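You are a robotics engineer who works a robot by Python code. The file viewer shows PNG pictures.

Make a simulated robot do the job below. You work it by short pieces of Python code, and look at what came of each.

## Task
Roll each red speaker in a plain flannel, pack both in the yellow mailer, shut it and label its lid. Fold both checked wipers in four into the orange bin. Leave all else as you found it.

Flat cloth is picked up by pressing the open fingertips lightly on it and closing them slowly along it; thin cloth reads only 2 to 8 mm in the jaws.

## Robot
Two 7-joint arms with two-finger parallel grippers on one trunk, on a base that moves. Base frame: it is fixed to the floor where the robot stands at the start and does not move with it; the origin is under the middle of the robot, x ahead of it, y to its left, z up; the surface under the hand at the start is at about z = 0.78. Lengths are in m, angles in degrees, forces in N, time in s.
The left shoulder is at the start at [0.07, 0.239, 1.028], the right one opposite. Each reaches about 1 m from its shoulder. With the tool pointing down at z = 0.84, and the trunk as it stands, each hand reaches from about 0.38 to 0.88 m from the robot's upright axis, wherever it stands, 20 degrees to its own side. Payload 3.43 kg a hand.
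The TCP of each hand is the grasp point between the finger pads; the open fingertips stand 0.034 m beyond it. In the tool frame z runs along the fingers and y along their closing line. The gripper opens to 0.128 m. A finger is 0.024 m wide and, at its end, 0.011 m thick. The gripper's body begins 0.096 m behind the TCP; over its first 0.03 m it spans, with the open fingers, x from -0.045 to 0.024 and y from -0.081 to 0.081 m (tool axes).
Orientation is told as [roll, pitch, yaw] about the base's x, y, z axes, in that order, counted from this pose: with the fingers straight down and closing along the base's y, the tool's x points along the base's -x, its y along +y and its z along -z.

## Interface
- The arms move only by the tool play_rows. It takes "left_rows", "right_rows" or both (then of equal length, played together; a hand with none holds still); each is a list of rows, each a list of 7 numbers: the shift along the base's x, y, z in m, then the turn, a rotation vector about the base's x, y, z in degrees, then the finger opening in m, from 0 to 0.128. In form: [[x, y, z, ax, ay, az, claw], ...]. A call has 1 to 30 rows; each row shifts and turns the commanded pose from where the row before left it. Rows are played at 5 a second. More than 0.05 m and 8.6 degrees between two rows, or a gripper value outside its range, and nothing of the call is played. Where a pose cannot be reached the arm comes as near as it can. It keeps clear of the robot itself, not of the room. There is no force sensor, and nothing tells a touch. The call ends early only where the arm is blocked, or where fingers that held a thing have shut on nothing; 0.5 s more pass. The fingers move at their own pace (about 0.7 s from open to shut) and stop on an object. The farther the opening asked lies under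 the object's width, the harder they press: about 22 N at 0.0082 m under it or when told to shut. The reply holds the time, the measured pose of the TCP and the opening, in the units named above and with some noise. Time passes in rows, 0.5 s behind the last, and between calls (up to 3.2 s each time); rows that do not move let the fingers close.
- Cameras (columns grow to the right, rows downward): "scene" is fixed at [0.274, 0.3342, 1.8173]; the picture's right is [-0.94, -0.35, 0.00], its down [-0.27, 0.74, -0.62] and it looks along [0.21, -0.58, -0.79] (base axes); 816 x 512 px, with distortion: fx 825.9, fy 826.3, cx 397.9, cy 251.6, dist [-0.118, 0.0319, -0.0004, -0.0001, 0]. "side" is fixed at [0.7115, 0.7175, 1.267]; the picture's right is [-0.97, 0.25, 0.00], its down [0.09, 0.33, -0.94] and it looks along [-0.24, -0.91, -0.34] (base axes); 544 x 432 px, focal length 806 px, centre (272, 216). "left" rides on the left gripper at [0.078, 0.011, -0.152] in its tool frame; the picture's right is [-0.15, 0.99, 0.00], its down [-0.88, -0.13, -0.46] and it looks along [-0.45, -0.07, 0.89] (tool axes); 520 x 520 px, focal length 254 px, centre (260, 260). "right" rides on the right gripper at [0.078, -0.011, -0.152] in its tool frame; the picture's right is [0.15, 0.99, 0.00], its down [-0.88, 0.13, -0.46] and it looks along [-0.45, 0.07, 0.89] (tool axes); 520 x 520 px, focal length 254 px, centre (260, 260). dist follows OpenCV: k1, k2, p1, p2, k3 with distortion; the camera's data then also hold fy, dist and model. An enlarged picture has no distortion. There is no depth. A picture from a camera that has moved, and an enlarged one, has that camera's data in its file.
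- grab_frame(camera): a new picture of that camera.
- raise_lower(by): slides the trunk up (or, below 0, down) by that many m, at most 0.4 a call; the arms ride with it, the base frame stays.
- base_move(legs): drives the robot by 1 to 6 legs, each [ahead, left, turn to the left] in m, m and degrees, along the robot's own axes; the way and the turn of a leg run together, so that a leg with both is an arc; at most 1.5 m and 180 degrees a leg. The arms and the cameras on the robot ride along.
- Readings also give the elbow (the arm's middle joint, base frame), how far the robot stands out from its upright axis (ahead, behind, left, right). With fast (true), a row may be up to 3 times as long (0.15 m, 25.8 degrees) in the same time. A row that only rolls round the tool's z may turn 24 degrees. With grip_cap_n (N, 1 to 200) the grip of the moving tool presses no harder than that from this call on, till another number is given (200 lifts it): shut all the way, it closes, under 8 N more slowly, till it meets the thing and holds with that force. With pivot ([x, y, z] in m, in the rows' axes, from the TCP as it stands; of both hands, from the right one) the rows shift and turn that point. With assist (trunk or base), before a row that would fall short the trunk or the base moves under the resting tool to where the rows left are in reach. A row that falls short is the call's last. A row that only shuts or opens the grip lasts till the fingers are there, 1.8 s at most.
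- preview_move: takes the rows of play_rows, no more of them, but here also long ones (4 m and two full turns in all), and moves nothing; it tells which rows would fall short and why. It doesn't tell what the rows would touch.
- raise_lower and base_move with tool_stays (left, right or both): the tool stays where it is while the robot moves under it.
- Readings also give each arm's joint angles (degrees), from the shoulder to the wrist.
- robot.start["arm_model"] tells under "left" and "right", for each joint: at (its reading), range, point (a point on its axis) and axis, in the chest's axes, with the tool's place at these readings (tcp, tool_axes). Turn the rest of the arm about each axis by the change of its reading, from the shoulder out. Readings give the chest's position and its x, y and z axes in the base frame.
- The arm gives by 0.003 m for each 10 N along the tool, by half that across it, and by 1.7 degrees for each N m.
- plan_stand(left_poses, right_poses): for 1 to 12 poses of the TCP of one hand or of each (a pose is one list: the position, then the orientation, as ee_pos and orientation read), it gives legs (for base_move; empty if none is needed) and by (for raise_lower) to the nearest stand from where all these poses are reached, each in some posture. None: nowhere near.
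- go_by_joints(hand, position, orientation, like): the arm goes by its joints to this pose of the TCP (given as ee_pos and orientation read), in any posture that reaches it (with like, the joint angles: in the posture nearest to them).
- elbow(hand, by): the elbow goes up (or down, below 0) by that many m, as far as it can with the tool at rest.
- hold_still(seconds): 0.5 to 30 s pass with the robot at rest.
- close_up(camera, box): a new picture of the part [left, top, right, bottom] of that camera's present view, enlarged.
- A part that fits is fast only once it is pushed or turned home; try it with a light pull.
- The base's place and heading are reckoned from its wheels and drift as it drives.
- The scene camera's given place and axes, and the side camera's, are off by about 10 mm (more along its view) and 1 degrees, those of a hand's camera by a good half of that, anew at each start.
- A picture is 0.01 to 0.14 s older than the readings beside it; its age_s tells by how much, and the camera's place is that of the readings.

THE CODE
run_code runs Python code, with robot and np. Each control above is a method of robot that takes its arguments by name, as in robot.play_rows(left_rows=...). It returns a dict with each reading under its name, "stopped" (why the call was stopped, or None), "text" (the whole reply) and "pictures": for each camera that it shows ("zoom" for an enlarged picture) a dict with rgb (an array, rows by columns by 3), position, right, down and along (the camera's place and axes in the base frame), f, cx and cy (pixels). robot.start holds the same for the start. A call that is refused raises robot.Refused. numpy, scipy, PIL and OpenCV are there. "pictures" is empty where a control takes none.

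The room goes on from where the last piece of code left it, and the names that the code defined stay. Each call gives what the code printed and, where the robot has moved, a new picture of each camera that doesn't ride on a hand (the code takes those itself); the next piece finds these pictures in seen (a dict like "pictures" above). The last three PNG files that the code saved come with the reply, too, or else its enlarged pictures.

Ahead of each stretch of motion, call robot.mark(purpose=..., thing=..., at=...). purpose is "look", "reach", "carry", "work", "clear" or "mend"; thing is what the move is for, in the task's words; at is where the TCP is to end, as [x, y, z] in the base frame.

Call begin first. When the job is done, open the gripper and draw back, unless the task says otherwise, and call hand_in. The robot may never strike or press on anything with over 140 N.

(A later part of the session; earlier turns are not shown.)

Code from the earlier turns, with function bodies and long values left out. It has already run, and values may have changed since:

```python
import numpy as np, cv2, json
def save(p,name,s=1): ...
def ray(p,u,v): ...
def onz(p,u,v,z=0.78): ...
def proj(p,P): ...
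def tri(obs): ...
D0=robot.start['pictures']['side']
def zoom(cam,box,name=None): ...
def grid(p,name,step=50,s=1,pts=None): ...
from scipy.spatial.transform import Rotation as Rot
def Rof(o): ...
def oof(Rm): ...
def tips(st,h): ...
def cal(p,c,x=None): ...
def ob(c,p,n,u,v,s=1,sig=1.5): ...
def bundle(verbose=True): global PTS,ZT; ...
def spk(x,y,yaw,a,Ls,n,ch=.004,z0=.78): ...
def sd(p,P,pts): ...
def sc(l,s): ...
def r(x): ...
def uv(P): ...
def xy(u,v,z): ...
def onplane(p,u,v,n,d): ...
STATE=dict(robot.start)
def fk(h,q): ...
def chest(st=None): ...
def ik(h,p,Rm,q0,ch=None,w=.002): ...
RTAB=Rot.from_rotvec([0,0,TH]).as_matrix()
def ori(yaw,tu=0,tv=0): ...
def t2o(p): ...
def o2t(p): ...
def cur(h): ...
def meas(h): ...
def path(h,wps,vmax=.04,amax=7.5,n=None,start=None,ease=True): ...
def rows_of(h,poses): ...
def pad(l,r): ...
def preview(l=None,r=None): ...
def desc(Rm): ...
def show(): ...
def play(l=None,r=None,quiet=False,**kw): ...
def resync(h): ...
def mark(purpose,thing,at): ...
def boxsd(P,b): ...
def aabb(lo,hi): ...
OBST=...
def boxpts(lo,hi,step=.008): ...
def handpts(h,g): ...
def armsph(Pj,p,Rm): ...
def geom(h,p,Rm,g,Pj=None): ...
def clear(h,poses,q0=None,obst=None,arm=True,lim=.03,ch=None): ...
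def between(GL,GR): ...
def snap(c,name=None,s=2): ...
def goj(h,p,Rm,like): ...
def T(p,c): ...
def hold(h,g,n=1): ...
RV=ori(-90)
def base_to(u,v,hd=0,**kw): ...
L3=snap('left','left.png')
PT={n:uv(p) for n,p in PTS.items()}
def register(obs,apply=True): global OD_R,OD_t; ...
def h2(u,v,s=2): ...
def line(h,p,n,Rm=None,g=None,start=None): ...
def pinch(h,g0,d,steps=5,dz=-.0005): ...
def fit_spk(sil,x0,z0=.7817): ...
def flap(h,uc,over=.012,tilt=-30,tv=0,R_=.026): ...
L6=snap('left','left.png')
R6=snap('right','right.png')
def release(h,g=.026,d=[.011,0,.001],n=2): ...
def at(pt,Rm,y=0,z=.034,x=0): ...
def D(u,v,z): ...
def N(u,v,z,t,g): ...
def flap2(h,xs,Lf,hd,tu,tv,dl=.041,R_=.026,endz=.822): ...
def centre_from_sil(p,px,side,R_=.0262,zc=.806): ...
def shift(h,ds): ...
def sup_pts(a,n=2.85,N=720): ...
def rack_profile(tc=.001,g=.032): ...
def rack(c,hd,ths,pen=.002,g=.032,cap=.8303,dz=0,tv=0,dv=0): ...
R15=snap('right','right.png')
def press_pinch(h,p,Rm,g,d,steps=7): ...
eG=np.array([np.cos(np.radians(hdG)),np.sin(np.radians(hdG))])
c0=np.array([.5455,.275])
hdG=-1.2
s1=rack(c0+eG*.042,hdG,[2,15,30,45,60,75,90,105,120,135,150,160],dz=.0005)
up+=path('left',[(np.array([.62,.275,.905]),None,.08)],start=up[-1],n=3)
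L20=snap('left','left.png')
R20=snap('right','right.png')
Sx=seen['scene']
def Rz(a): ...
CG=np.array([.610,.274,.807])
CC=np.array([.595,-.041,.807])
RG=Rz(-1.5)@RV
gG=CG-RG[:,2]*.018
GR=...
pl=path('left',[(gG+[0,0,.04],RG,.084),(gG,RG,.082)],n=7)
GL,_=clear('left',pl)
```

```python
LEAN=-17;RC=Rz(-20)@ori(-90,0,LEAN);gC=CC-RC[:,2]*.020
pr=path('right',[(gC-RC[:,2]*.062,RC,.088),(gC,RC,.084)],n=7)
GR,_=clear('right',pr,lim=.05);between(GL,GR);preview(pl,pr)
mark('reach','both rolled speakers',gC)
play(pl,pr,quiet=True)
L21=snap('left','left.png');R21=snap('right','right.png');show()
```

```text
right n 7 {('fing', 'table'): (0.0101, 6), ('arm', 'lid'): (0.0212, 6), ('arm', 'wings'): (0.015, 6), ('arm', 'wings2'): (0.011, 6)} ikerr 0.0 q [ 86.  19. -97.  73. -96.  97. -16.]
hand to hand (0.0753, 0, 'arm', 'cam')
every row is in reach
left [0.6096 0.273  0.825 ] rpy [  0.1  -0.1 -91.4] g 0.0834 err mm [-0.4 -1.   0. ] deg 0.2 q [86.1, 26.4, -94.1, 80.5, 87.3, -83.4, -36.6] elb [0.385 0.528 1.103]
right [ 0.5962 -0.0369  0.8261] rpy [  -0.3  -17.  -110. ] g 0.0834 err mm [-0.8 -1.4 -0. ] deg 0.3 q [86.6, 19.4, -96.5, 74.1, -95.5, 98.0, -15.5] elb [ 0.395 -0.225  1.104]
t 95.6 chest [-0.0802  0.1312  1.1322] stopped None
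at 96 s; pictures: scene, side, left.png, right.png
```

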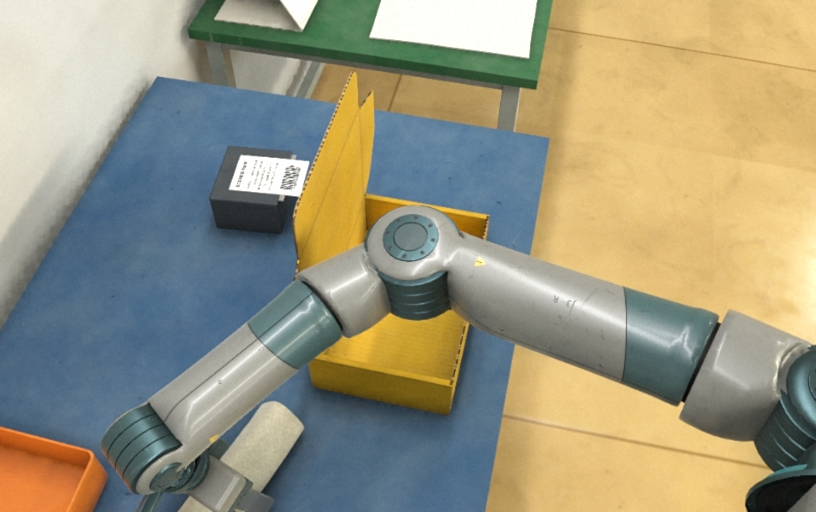

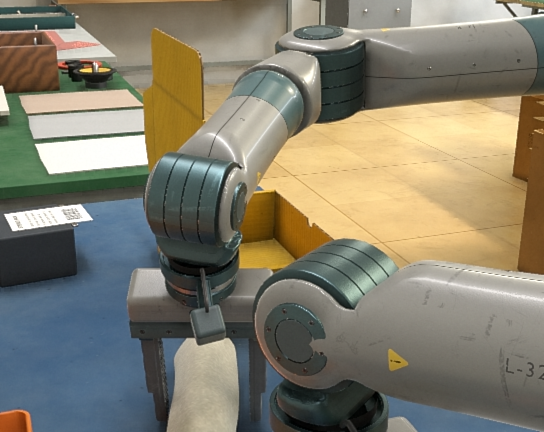

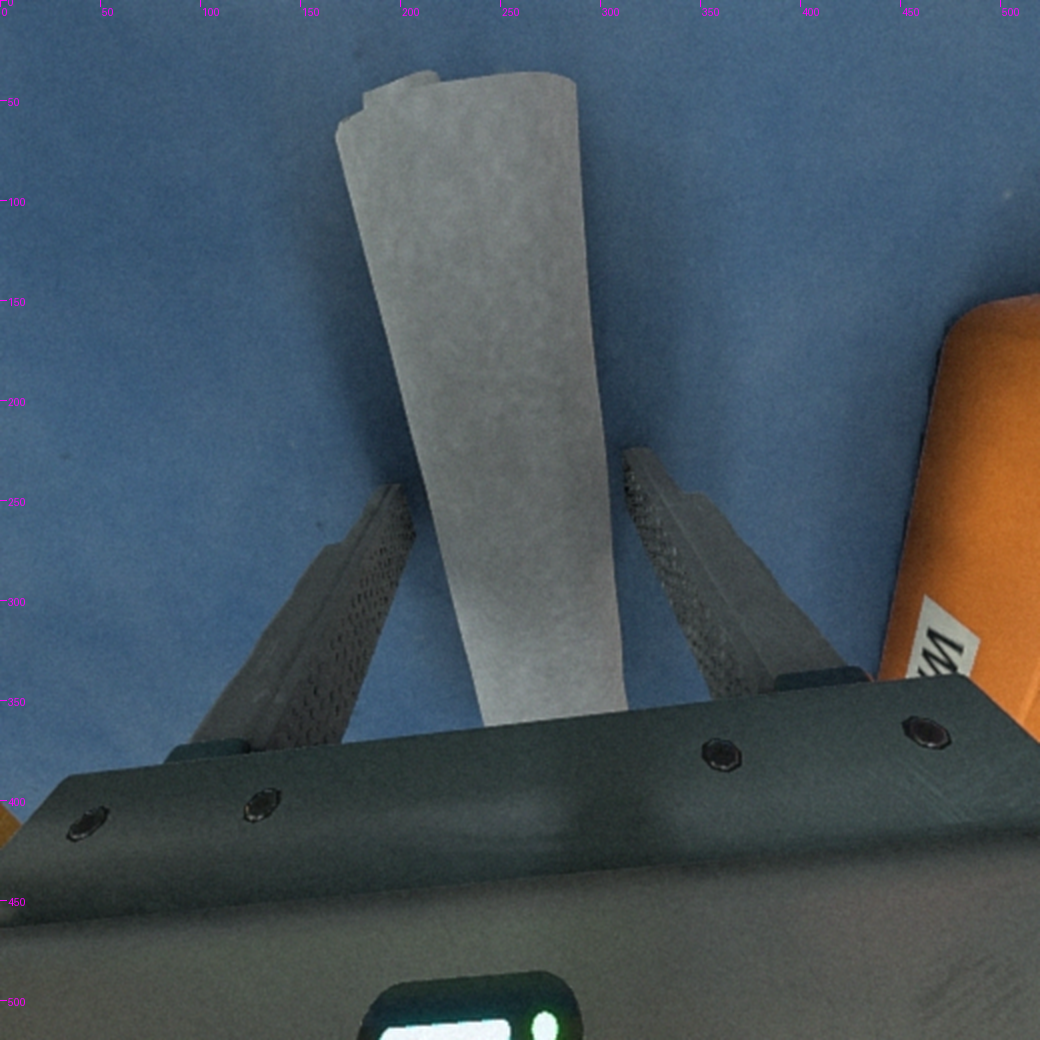

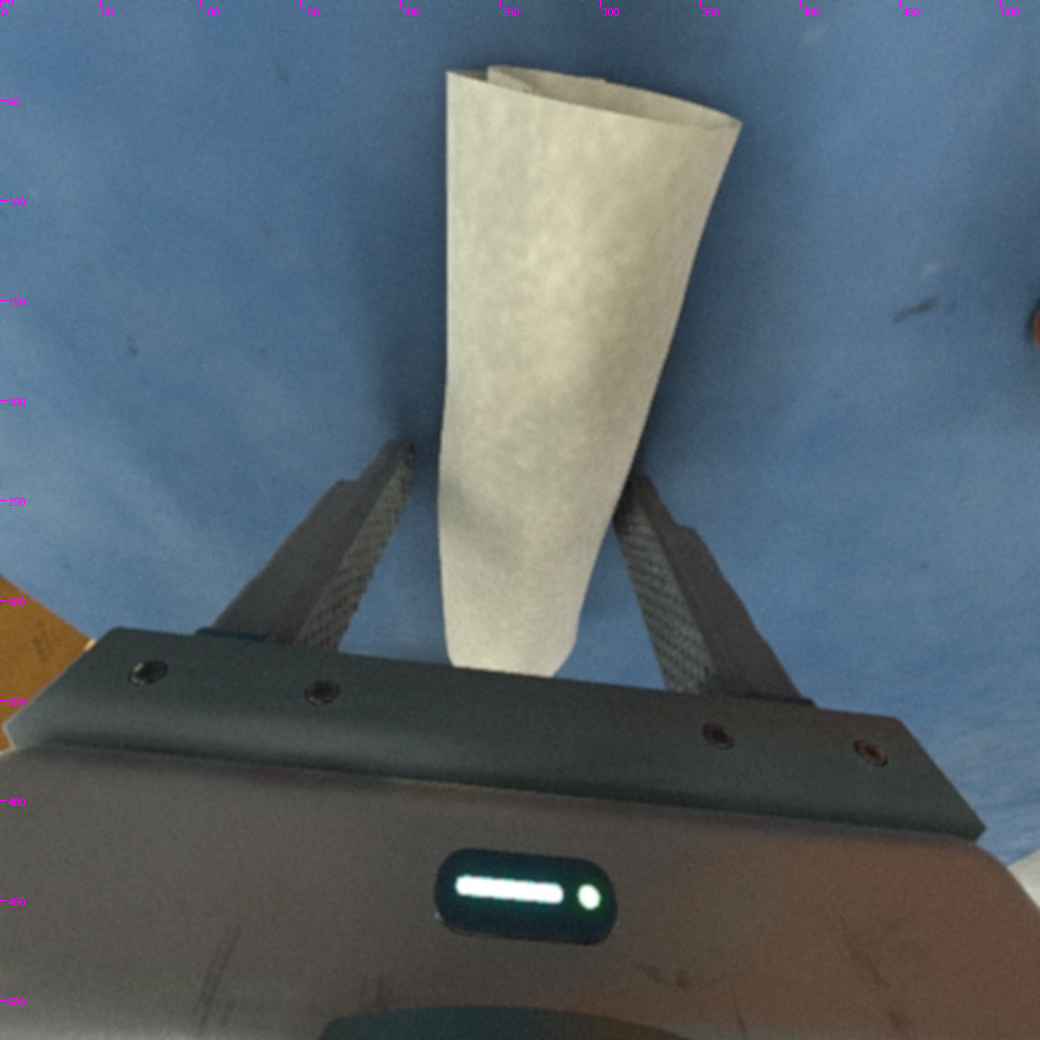

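```python
play(shift('left',[(.001,0,0,.06),(.001,0,0,.036),(.001,0,0,.036),(.001,0,0,.036)]),shift('right',[(.004,-.001,0,.06),(.004,-.001,0,.036),(.004,-.001,0,.036),(.004,-.001,0,.036)]))
RCp=ori(-90,0,LEAN)
pl=path('left',[(gG+[-.005,.003,.05],RG,None),([.45,.385,.965],RV,None)],n=9)
pr=path('right',[(gC+[0,.012,.05],RC,None),([.445,.085,.965],RCp,None)],n=9)
GL,_=clear('left',pl);GR,_=clear('right',pr,lim=.05);between(GL,GR)
if min(STATE['left_grip_width'],STATE['right_grip_width'])>.045:
    mark('carry','both rolled speakers',pr[-1][0]);play(pl,pr)
L22=snap('left','left.png');R22=snap('right','right.png')
```

```text
left [0.611  0.2731 0.8251] rpy [  0.   -0.1 -91.4] g 0.0511 err mm [ 0.  -0.9  0.1] deg 0.1 q [86.1, 26.2, -94.0, 80.0, 87.4, -83.5, -36.9] elb [0.385 0.527 1.103]
right [ 0.5997 -0.0363  0.826 ] rpy [   0.   -16.9 -110.1] g 0.0574 err mm [-1.3  0.2 -0.1] deg 0.1 q [86.6, 19.1, -96.5, 73.3, -95.7, 97.8, -15.9] elb [ 0.395 -0.222  1.104]
t 96.9 chest [-0.0802  0.1313  1.1322] stopped None
left n 9 {} ikerr 0.0 q [ 98.  50. -89. 116.  98. -94. -24.]
right n 9 {('fing', 'table'): (0.0301, 0), ('arm', 'lid'): (0.0222, 0), ('arm', 'wings'): (0.0244, 0), ('arm', 'wings2'): (0.0192, 0)} ikerr 0.0 q [ 97.  14. -90. 103. -83. 107.  -1.]
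hand to hand (0.0857, 4, 'body', 'cam')
left [0.45   0.385  0.9655] rpy [  0.   -0.1 -90. ] g 0.0511 err mm [-0.  -0.   0.5] deg 0.1 q [97.8, 50.8, -88.5, 116.6, 97.6, -94.4, -23.4] elb [0.281 0.679 1.174]
right [0.444  0.0852 0.9644] rpy [ -0.3 -17.  -90. ] g 0.0574 err mm [-1.   0.2 -0.6] deg 0.3 q [105.3, 13.2, -99.7, 103.3, -77.5, 97.7, -2.6] elb [ 0.392 -0.178  1.24 ]
t 99.3 chest [-0.0807  0.1324  1.1324] stopped None
at 100 s; pictures: scene, side, left.png, right.png
```

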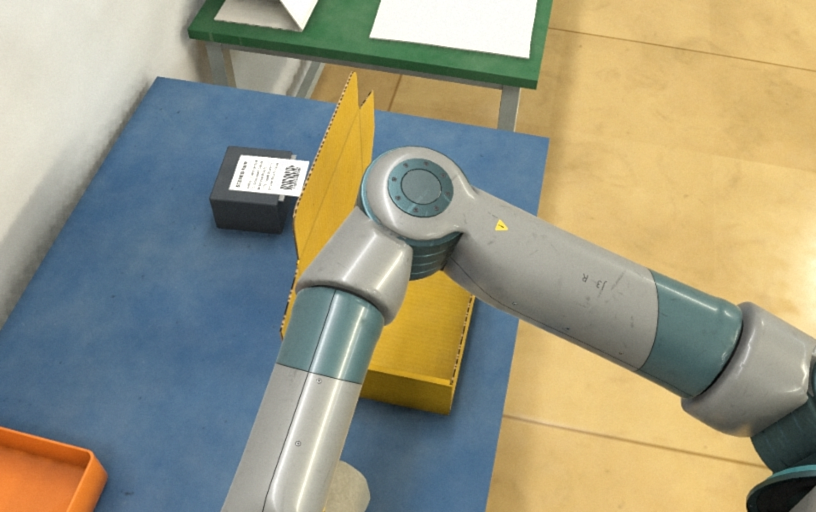

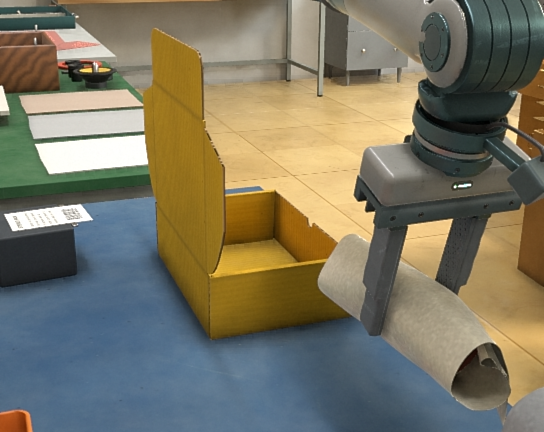

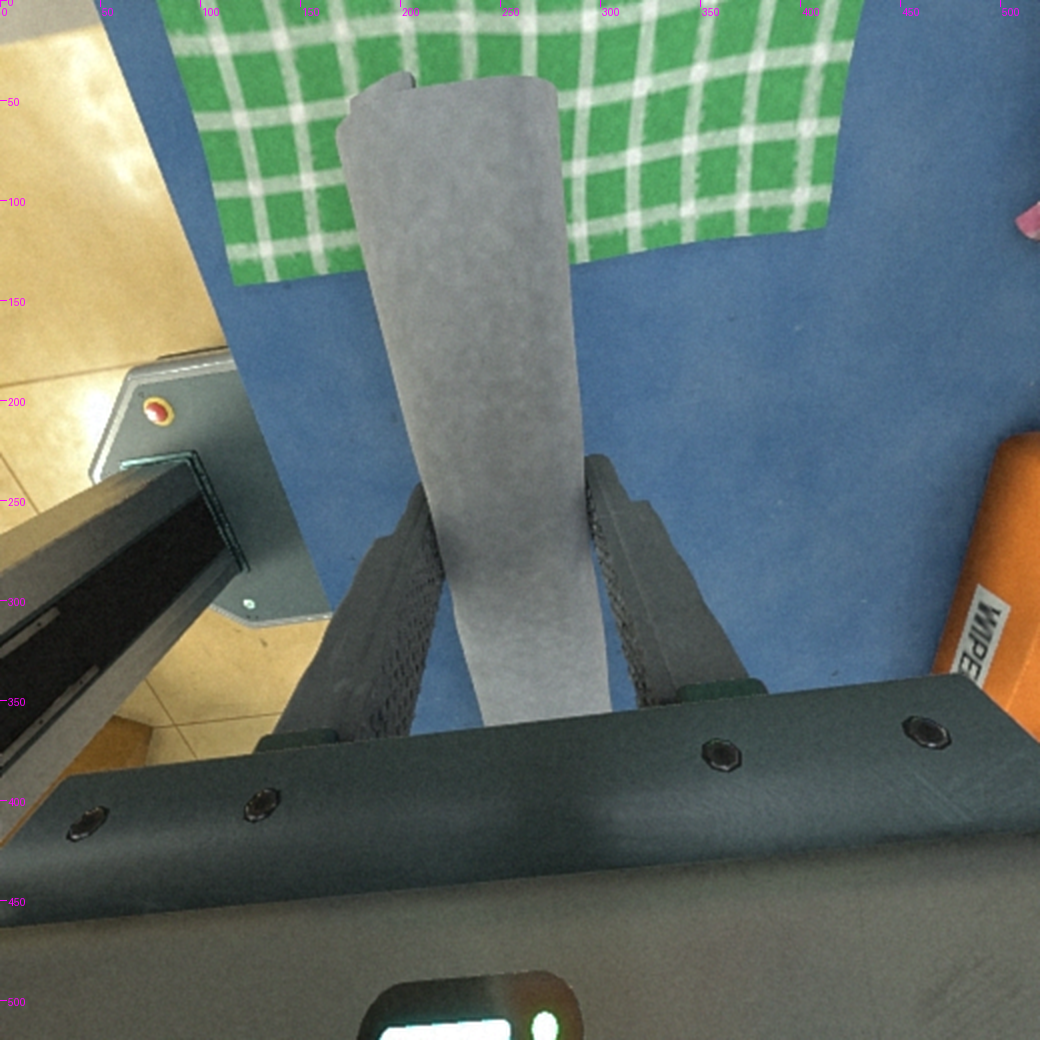

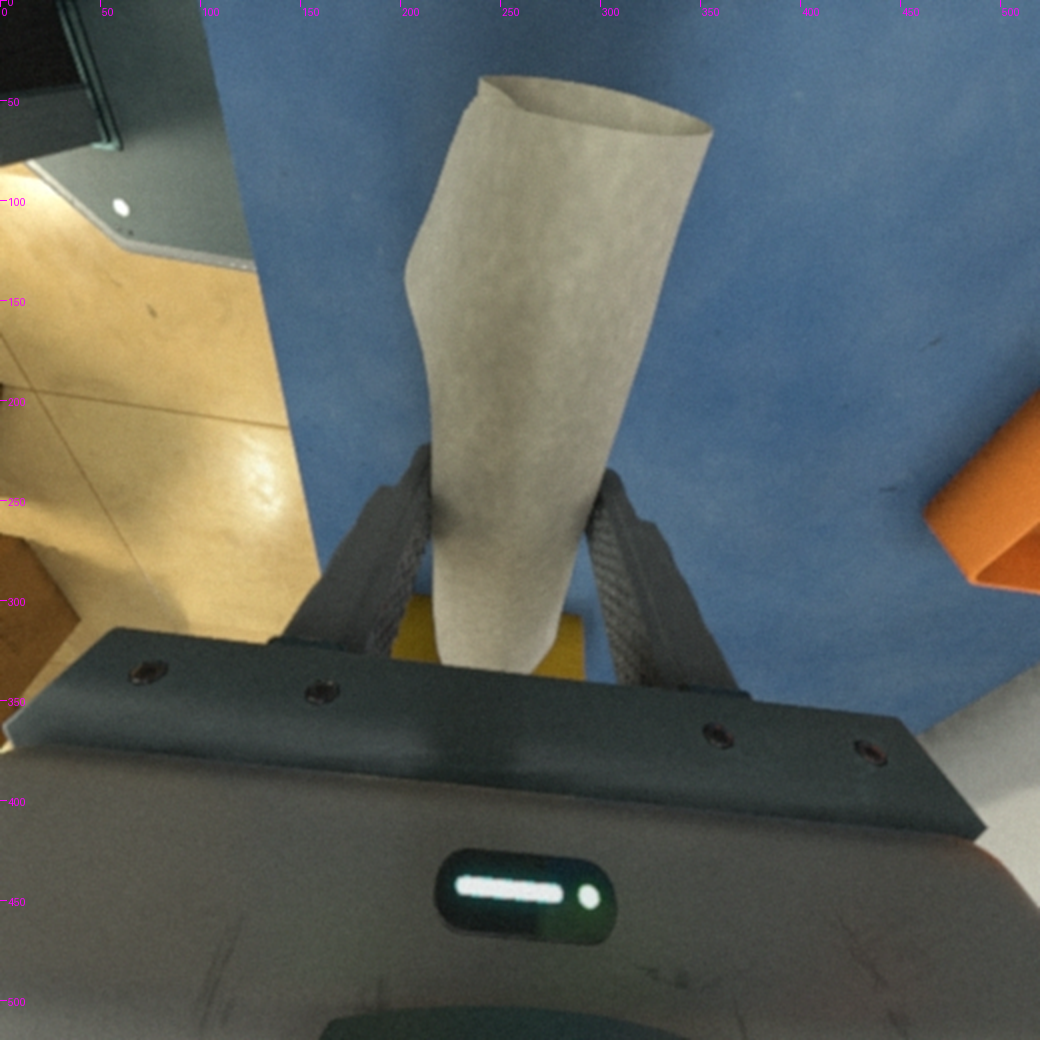

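```python
print('side',onz(T(D0,'side'),519,267,0),onz(T(D0,'side'),543,286,0))
print('L3',[onz(T(L3,'left'),*h2(*a),0).round(2) for a in((142,697),(130,765),(45,670))])
print('L6',[onz(T(L6,'left'),*h2(*a),0).round(2) for a in((225,542),(222,630),(297,733),(250,662))])
print('R6',[onz(T(R6,'right'),*h2(*a),0).round(2) for a in((128,382),(100,484),(160,630),(122,535))])
print('base outline',[onz(T(R15,'right'),*h2(*a),.25).round(2) for a in((80,42),(285,80),(300,500),(130,482))])
```

```text
side [-1.1754 -1.7848  0.    ] [-1.1504 -1.6034  0.    ]
L3 [array([-0.85, -0.62,  0.  ]), array([-1.03, -0.89,  0.  ]), array([-1.07, -0.47,  0.  ])]
L6 [array([-0.85, -0.62,  0.  ]), array([-1.15, -1.05,  0.  ]), array([-1.19, -1.77,  0.  ]), array([-1.14, -1.24,  0.  ])]
R6 [array([-0.82, -0.62,  0.  ]), array([-1.1 , -1.02,  0.  ]), array([-1.13, -1.74,  0.  ]), array([-1.11, -1.23,  0.  ])]
base outline [array([-0.19,  0.4 ,  0.25]), array([0.03, 0.4 , 0.25]), array([ 0.03, -0.13,  0.25]), array([-0.24, -0.14,  0.25])]
at 100 s; pictures: none, as the robot has not moved
```

```python
mark('carry','both rolled speakers to the mailer',[.345,-.41,.965])
base_to(-.185,-.365)
L23=snap('left','left.png');R23=snap('right','right.png')
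Z=zoom('side',[230,120,480,320]);grid(Z,'z1.png',s=2,pts=proj(cal(Z,'side'),[RTAB@o2t(p) for h in('left','right') for p in tips(STATE,h).values()]))
```

```text
left [ 0.3484 -0.1149  0.9655] rpy [ -0.1  -0.2 -89.6] g 0.0511 err mm [0. 0. 0.] deg 0.0 q [97.7, 50.9, -88.4, 116.6, 97.6, -94.4, -23.5] elb [0.177 0.178 1.173]
right [ 0.3449 -0.415   0.9651] rpy [ -0.3 -17.  -89.6] g 0.0574 err mm [0. 0. 0.] deg 0.0 q [105.3, 13.1, -99.7, 103.2, -77.5, 97.7, -2.6] elb [ 0.295 -0.679  1.24 ]
t 117.8 chest [-0.1804 -0.3719  1.1324] stopped None
base [-0.186  -0.3699  0.    ] [-0.1482, -0.389, 6.1]
at 118 s; pictures: scene, side, left.png, right.png, z1.png
```

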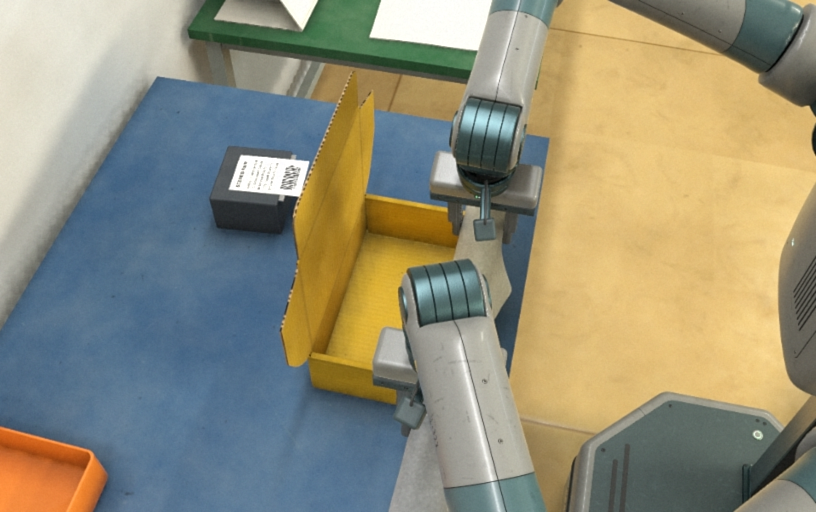

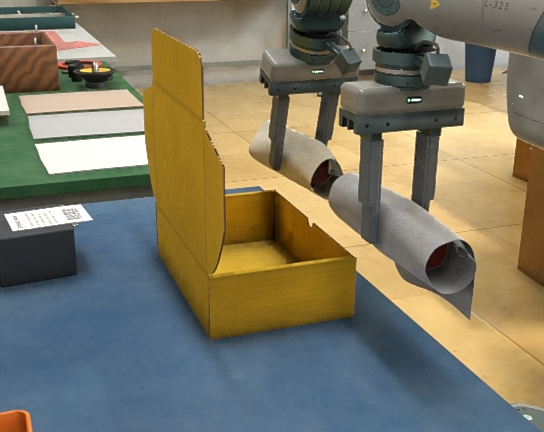

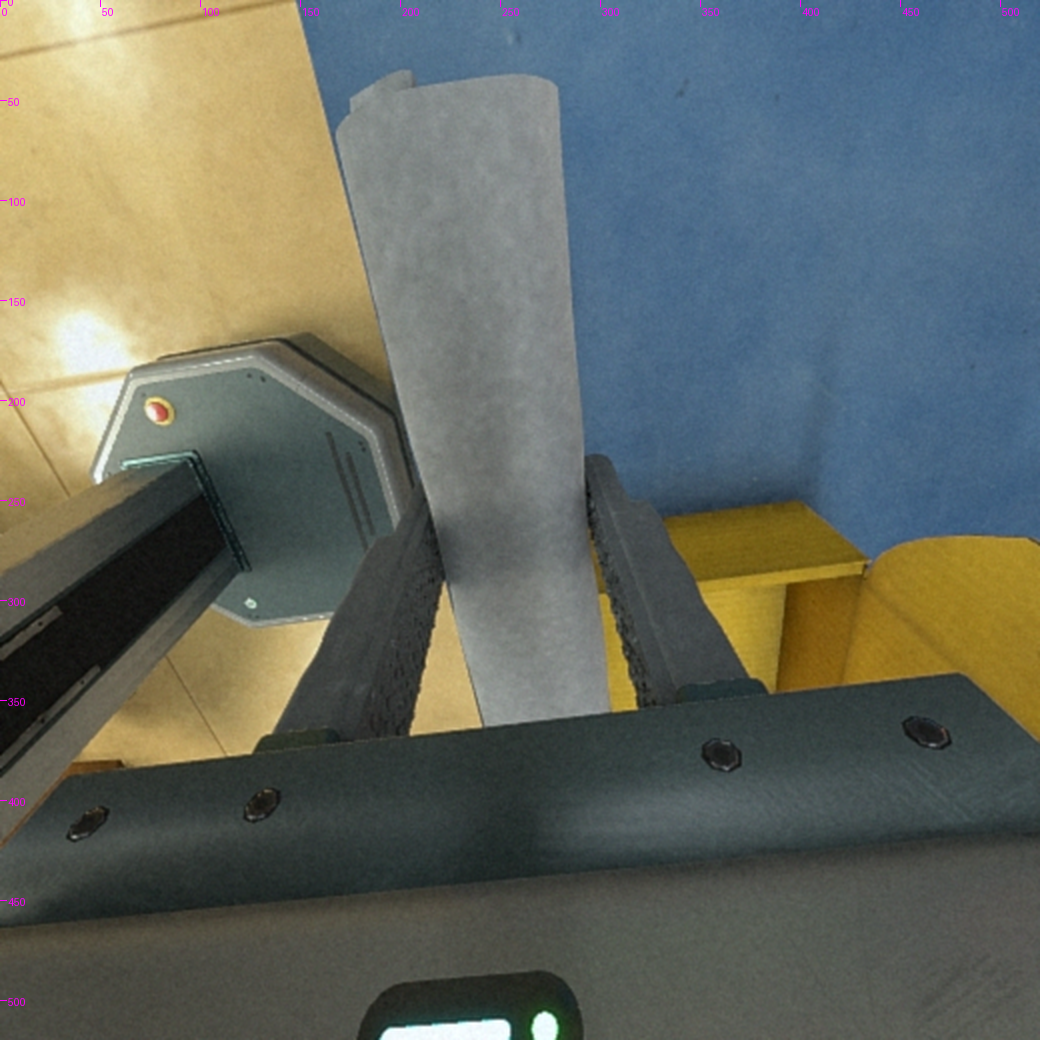

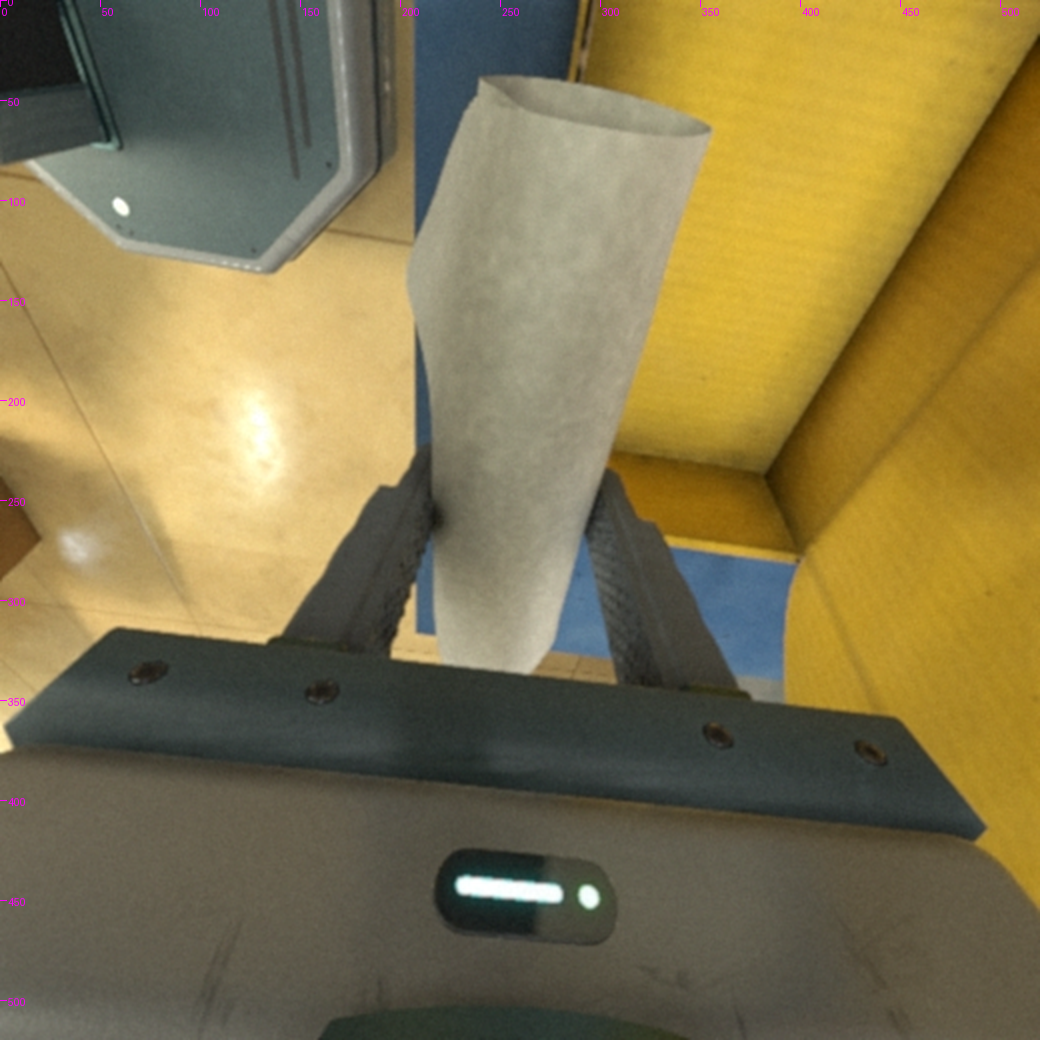

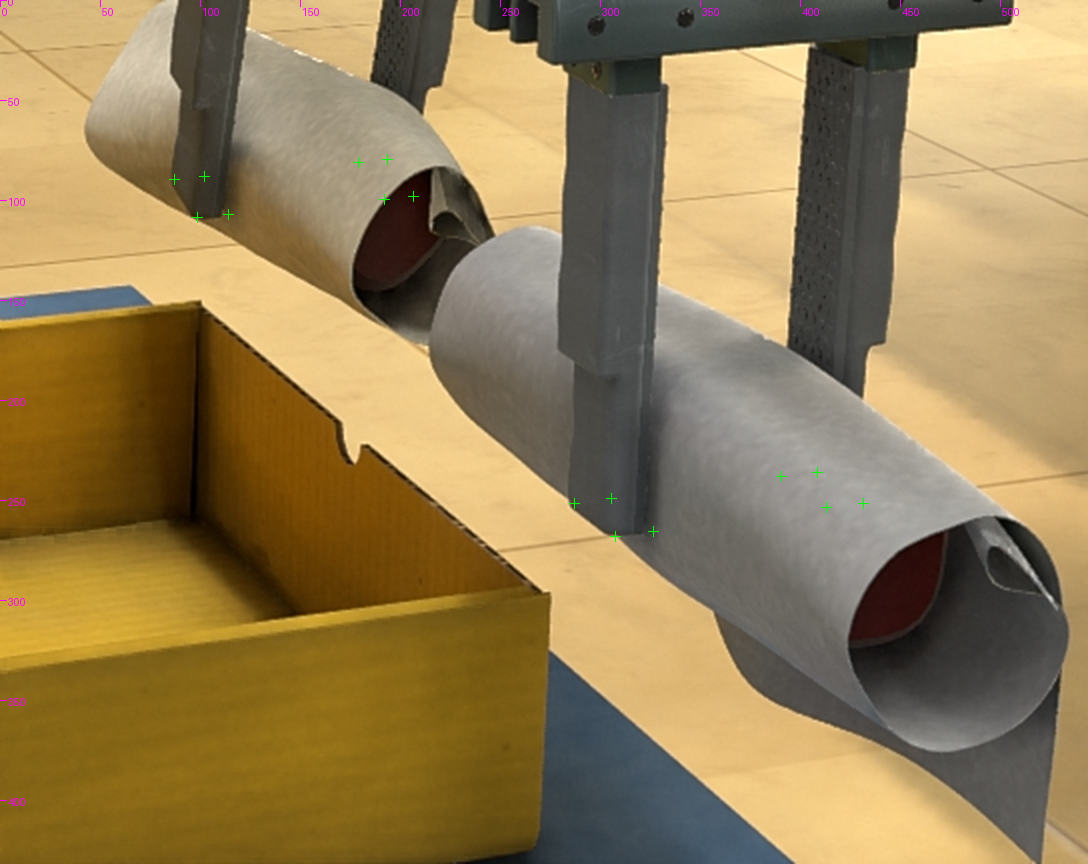

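```python
register([('left',L23,PT['BRL'],*h2(803,502)),('left',L23,PT['TRL'],*h2(868,562)),('left',L23,PT['wingL2'],*h2(1030,537)),('right',R23,[.540,-.5133,.864],*h2(803,562)),('left',L23,PT['t1'],*h2(727,492))][:4])
show()
Zs=zoom('scene',[380,150,560,330]);grid(Zs,'z1.png',s=1.4,pts=proj(cal(Zs,'scene'),[RTAB@o2t(p) for p in tips(STATE,'right').values()]))
print('cream left end',tri([(T(R23,'right'),*h2(711,129)),(T(Z,'side'),*h2(353,275))]),'top',tri([(T(R23,'right'),*h2(517,107)),(T(Z,'side'),*h2(437,167))]))
p=cur('right')[0]
print('cream right end',onz(T(Z,'side'),*h2(85,130),.945),onplane(T(Z,'side'),*h2(85,130),np.array([1.,0,0]),p[0]+.032))
print('grey left end',tri([(T(L23,'left'),*h2(557,85)),(T(Z,'side'),*h2(848,640))]),'tail',onplane(T(seen['side'],'side'),470,319,np.array([1.,0,0]),cur('left')[0][0]-.03))
print('grey right end',onplane(T(Z,'side'),*h2(430,340),np.array([1.,0,0]),cur('left')[0][0]+.028))
```

```text
before [ 2.2 -1.2  5.6  0.3  9.5 -0.7  0.3 -0.1] 
after [-1.7 -0.8  0.8  0.7  0.4  0.2  0.1 -0.3] 
shift [-0.0015 -0.0119] 0.9395553166463402
left [ 0.3554 -0.112   0.9655] rpy [ -0.1  -0.2 -90.5] g 0.0511 err mm [0. 0. 0.] deg 0.0 q [97.7, 50.9, -88.4, 116.6, 97.6, -94.4, -23.5] elb [0.189 0.183 1.173]
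right [ 0.3471 -0.4121  0.9651] rpy [ -0.3 -17.  -90.5] g 0.0574 err mm [0. 0. 0.] deg 0.0 q [105.3, 13.1, -99.7, 103.2, -77.5, 97.7, -2.6] elb [ 0.293 -0.675  1.24 ]
t 117.8 chest [-0.1774 -0.3604  1.1324] stopped None
cream left end (array([ 0.3762, -0.3009,  0.9416]), [0.0009, 0.0009]) top (array([ 0.3396, -0.3034,  0.9718]), [0.0069, 0.0069])
cream right end [ 0.404  -0.4739  0.945 ] [ 0.3791 -0.5476  0.924 ]
grey left end (array([0.3831, 0.006 , 0.9468]), [0.0015, 0.0015]) tail [0.3254 0.0102 0.8833]
grey right end [ 0.3834 -0.2245  0.9455]
at 118 s; pictures: z1.png
```

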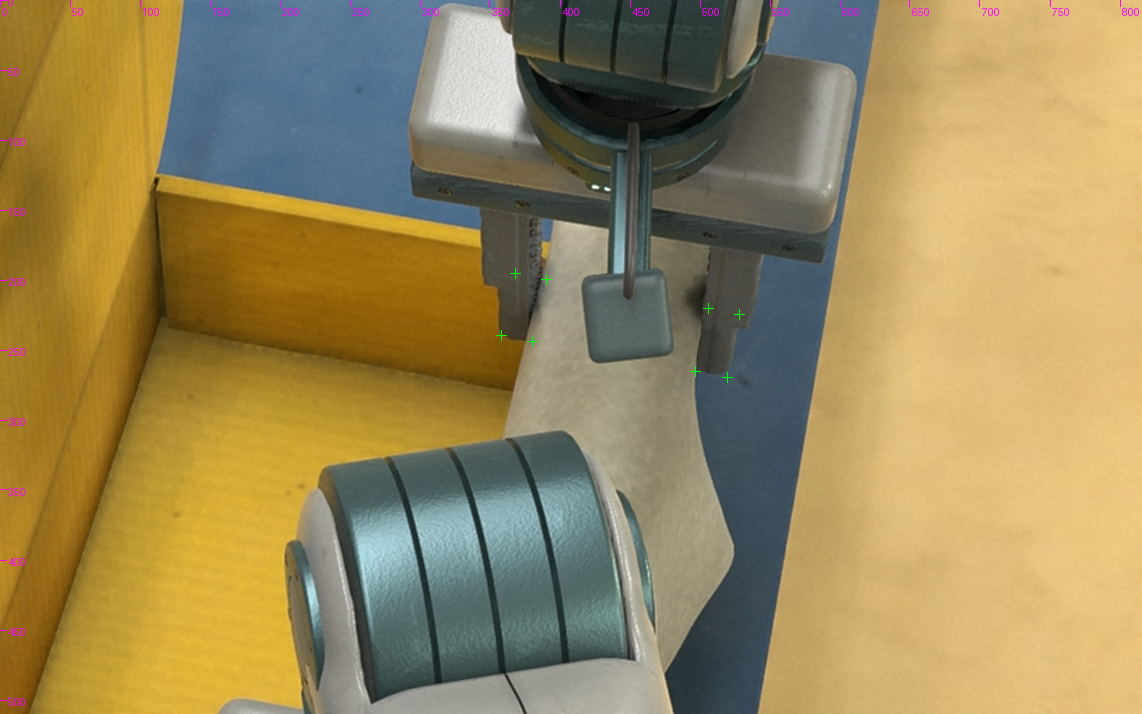

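```python
RP1=Rot.from_euler('y',-13,degrees=True).as_matrix()@RCp
def Cr(u,z,Rm=RP1,g=None,v=-.364): return (np.array([u,v,z])-Rm[:,2]*.020,Rm,g)
pr=path('right',[Cr(.44,.945,Rot.from_euler('y',-10,degrees=True).as_matrix()@RCp,v=-.372),Cr(.486,.895),Cr(.4925,.848),Cr(.484,.8108)],n=12)
OBST['floor']=aabb([.345,-.513,.78],[.541,-.215,.7835])
op=[(pr[-1][0],RP1,.069)]
GR,_=clear('right',pr+op,lim=.03);GL,_=clear('left',hold('left',.05));between(GL,GR);preview(None,pr)
```

```text
right n 13 {('fing', 'table'): (0.0041, 12), ('fing', 'lid'): (0.0059, 12), ('fing', 'wings'): (0.0133, 12), ('fing', 'wings2'): (0.0133, 12), ('fing', 'floor'): (0.0006, 12), ('body', 'lid'): (0.007, 8), ('body', 'wings'): (0.007, 8), ('body', 'wings2'): (0.007, 8)} ikerr 0.0 q [  94.    2. -110.   80.  -99.   85.  -10.]
left n 1 {} ikerr 0.0 q [ 98.  50. -89. 116.  98. -94. -24.]
hand to hand (0.0492, 5, 'body', 'cam')
every row is in reach
at 118 s; pictures: scene, side
```

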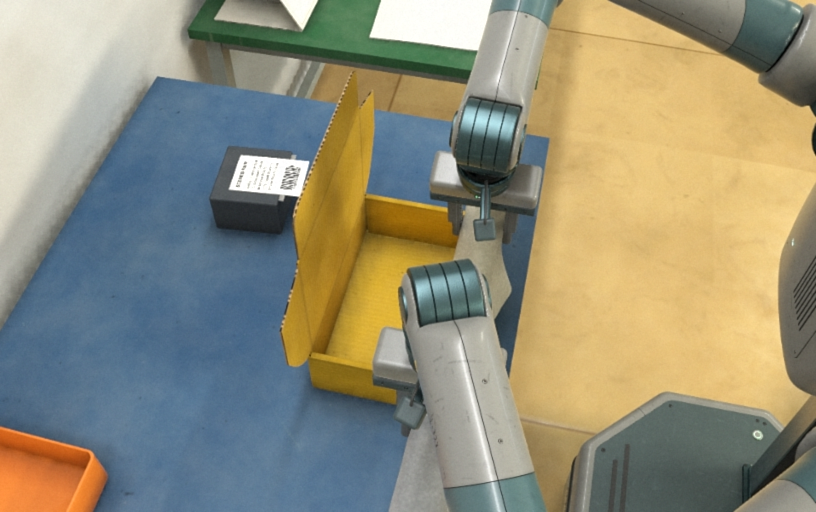

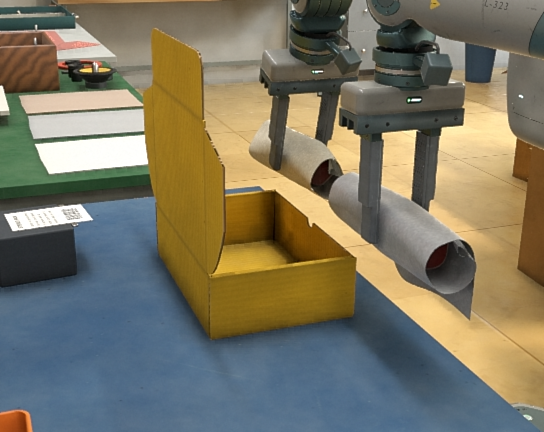

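```python
pr=path('right',[Cr(.44,.945,Rot.from_euler('y',-10,degrees=True).as_matrix()@RCp,v=-.372),Cr(.486,.895),Cr(.4925,.848),Cr(.484,.8115)],n=13)
mark('carry','cream roll into the yellow mailer',pr[-1][0])
play(None,pr)
R24=snap('right','right.png');Zs=zoom('scene',[290,190,500,400]);grid(Zs,'z1.png',s=1.4)
```

```text
left [ 0.3558 -0.1117  0.9653] rpy [ -0.1  -0.2 -90.5] g 0.0511 err mm [ 0.3  0.3 -0.2] deg 0.0 q [97.8, 50.9, -88.4, 116.6, 97.7, -94.4, -23.4] elb [0.19  0.183 1.174]
right [ 0.48   -0.3587  0.8295] rpy [ 13.6 -16.6 -93.9] g 0.0573 err mm [ 0.3 -0.6 -0.6] deg 0.1 q [93.8, 2.2, -108.7, 80.6, -99.6, 86.3, -9.2] elb [ 0.313 -0.595  1.151]
t 121.9 chest [-0.1768 -0.3594  1.1324] stopped None
at 122 s; pictures: scene, side, right.png, z1.png
```

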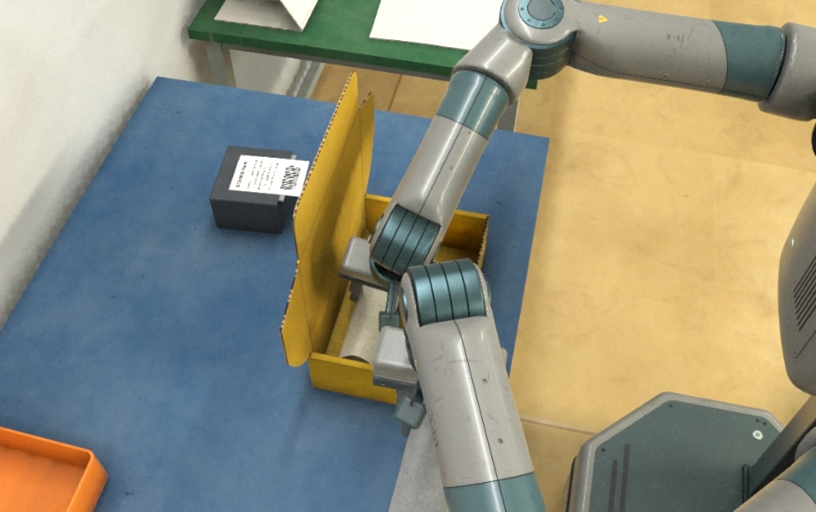

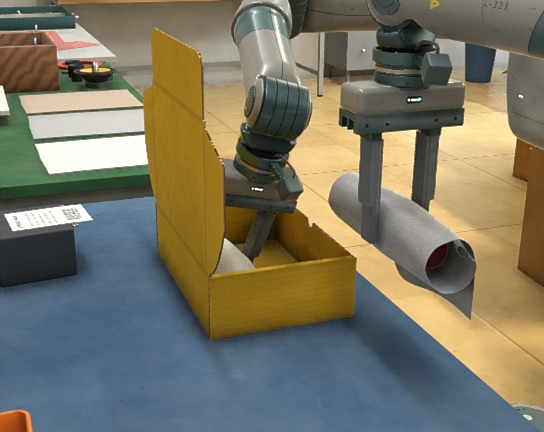

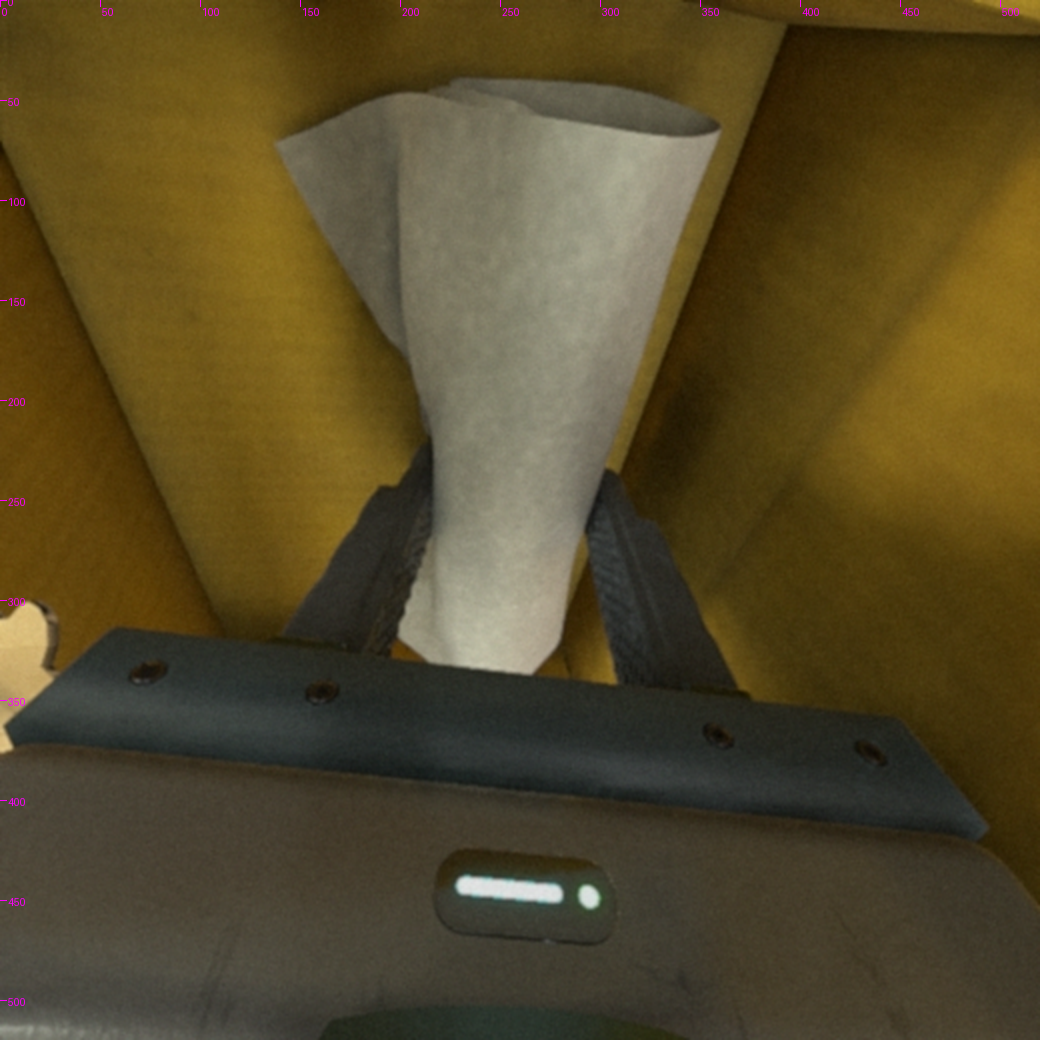

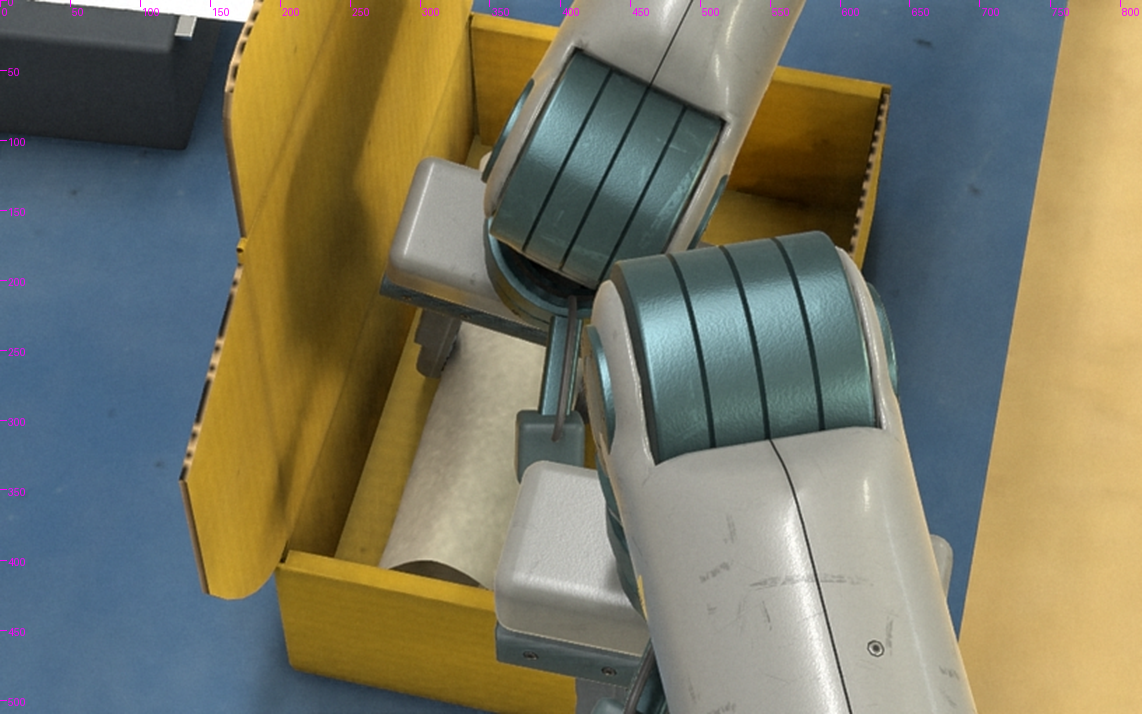

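```python
p0=cur('right')[0]
RP2=ori(-90,27,-8)
r0=[(p0+[0,0,.0005],RP1,.069),(p0+[0,0,.0005],RP1,.069)]
pr=r0+path('right',[(p0+[-.004,.004,.03],RP1,.069),(p0+[-.016,.006,.066],ori(-90,20,-13),.066)],start=r0[-1],n=4)
GR,_=clear('right',pr,lim=.02);between(GL,GR)
mark('clear','cream roll',pr[-1][0])
play(None,pr)
R25=snap('right','right.png');Zs=zoom('scene',[290,190,500,400]);grid(Zs,'z1.png',s=1.4);Z=zoom('side',[190,190,350,310]);grid(Z,'z2.png',s=2)
```

```text
right n 6 {('fing', 'table'): (0.0053, 0), ('fing', 'lid'): (0.0059, 1), ('fing', 'wings'): (0.0112, 2), ('fing', 'wings2'): (0.0112, 2), ('fing', 'floor'): (0.0018, 0), ('body', 'lid'): (0.0149, 1), ('body', 'wings'): (0.0149, 1), ('body', 'wings2'): (0.0149, 1)} ikerr 0.0 q [ 100.    6. -106.   93. -102.   85.   -6.]
hand to hand (0.055, 5, 'body', 'cam')
left [ 0.3559 -0.1118  0.9653] rpy [ -0.1  -0.2 -90.5] g 0.0511 err mm [ 0.4  0.2 -0.2] deg 0.0 q [97.7, 50.9, -88.5, 116.5, 97.6, -94.4, -23.5] elb [0.19  0.183 1.174]
right [ 0.4641 -0.3534  0.8959] rpy [ 19.8 -12.8 -90.1] g 0.0664 err mm [ 0.4 -1.3 -0.2] deg 0.3 q [100.3, 6.2, -106.5, 93.0, -101.7, 84.9, -5.2] elb [ 0.307 -0.624  1.201]
t 123.9 chest [-0.1771 -0.3596  1.1327] stopped None
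at 124 s; pictures: scene, side, right.png, z1.png, z2.png
```

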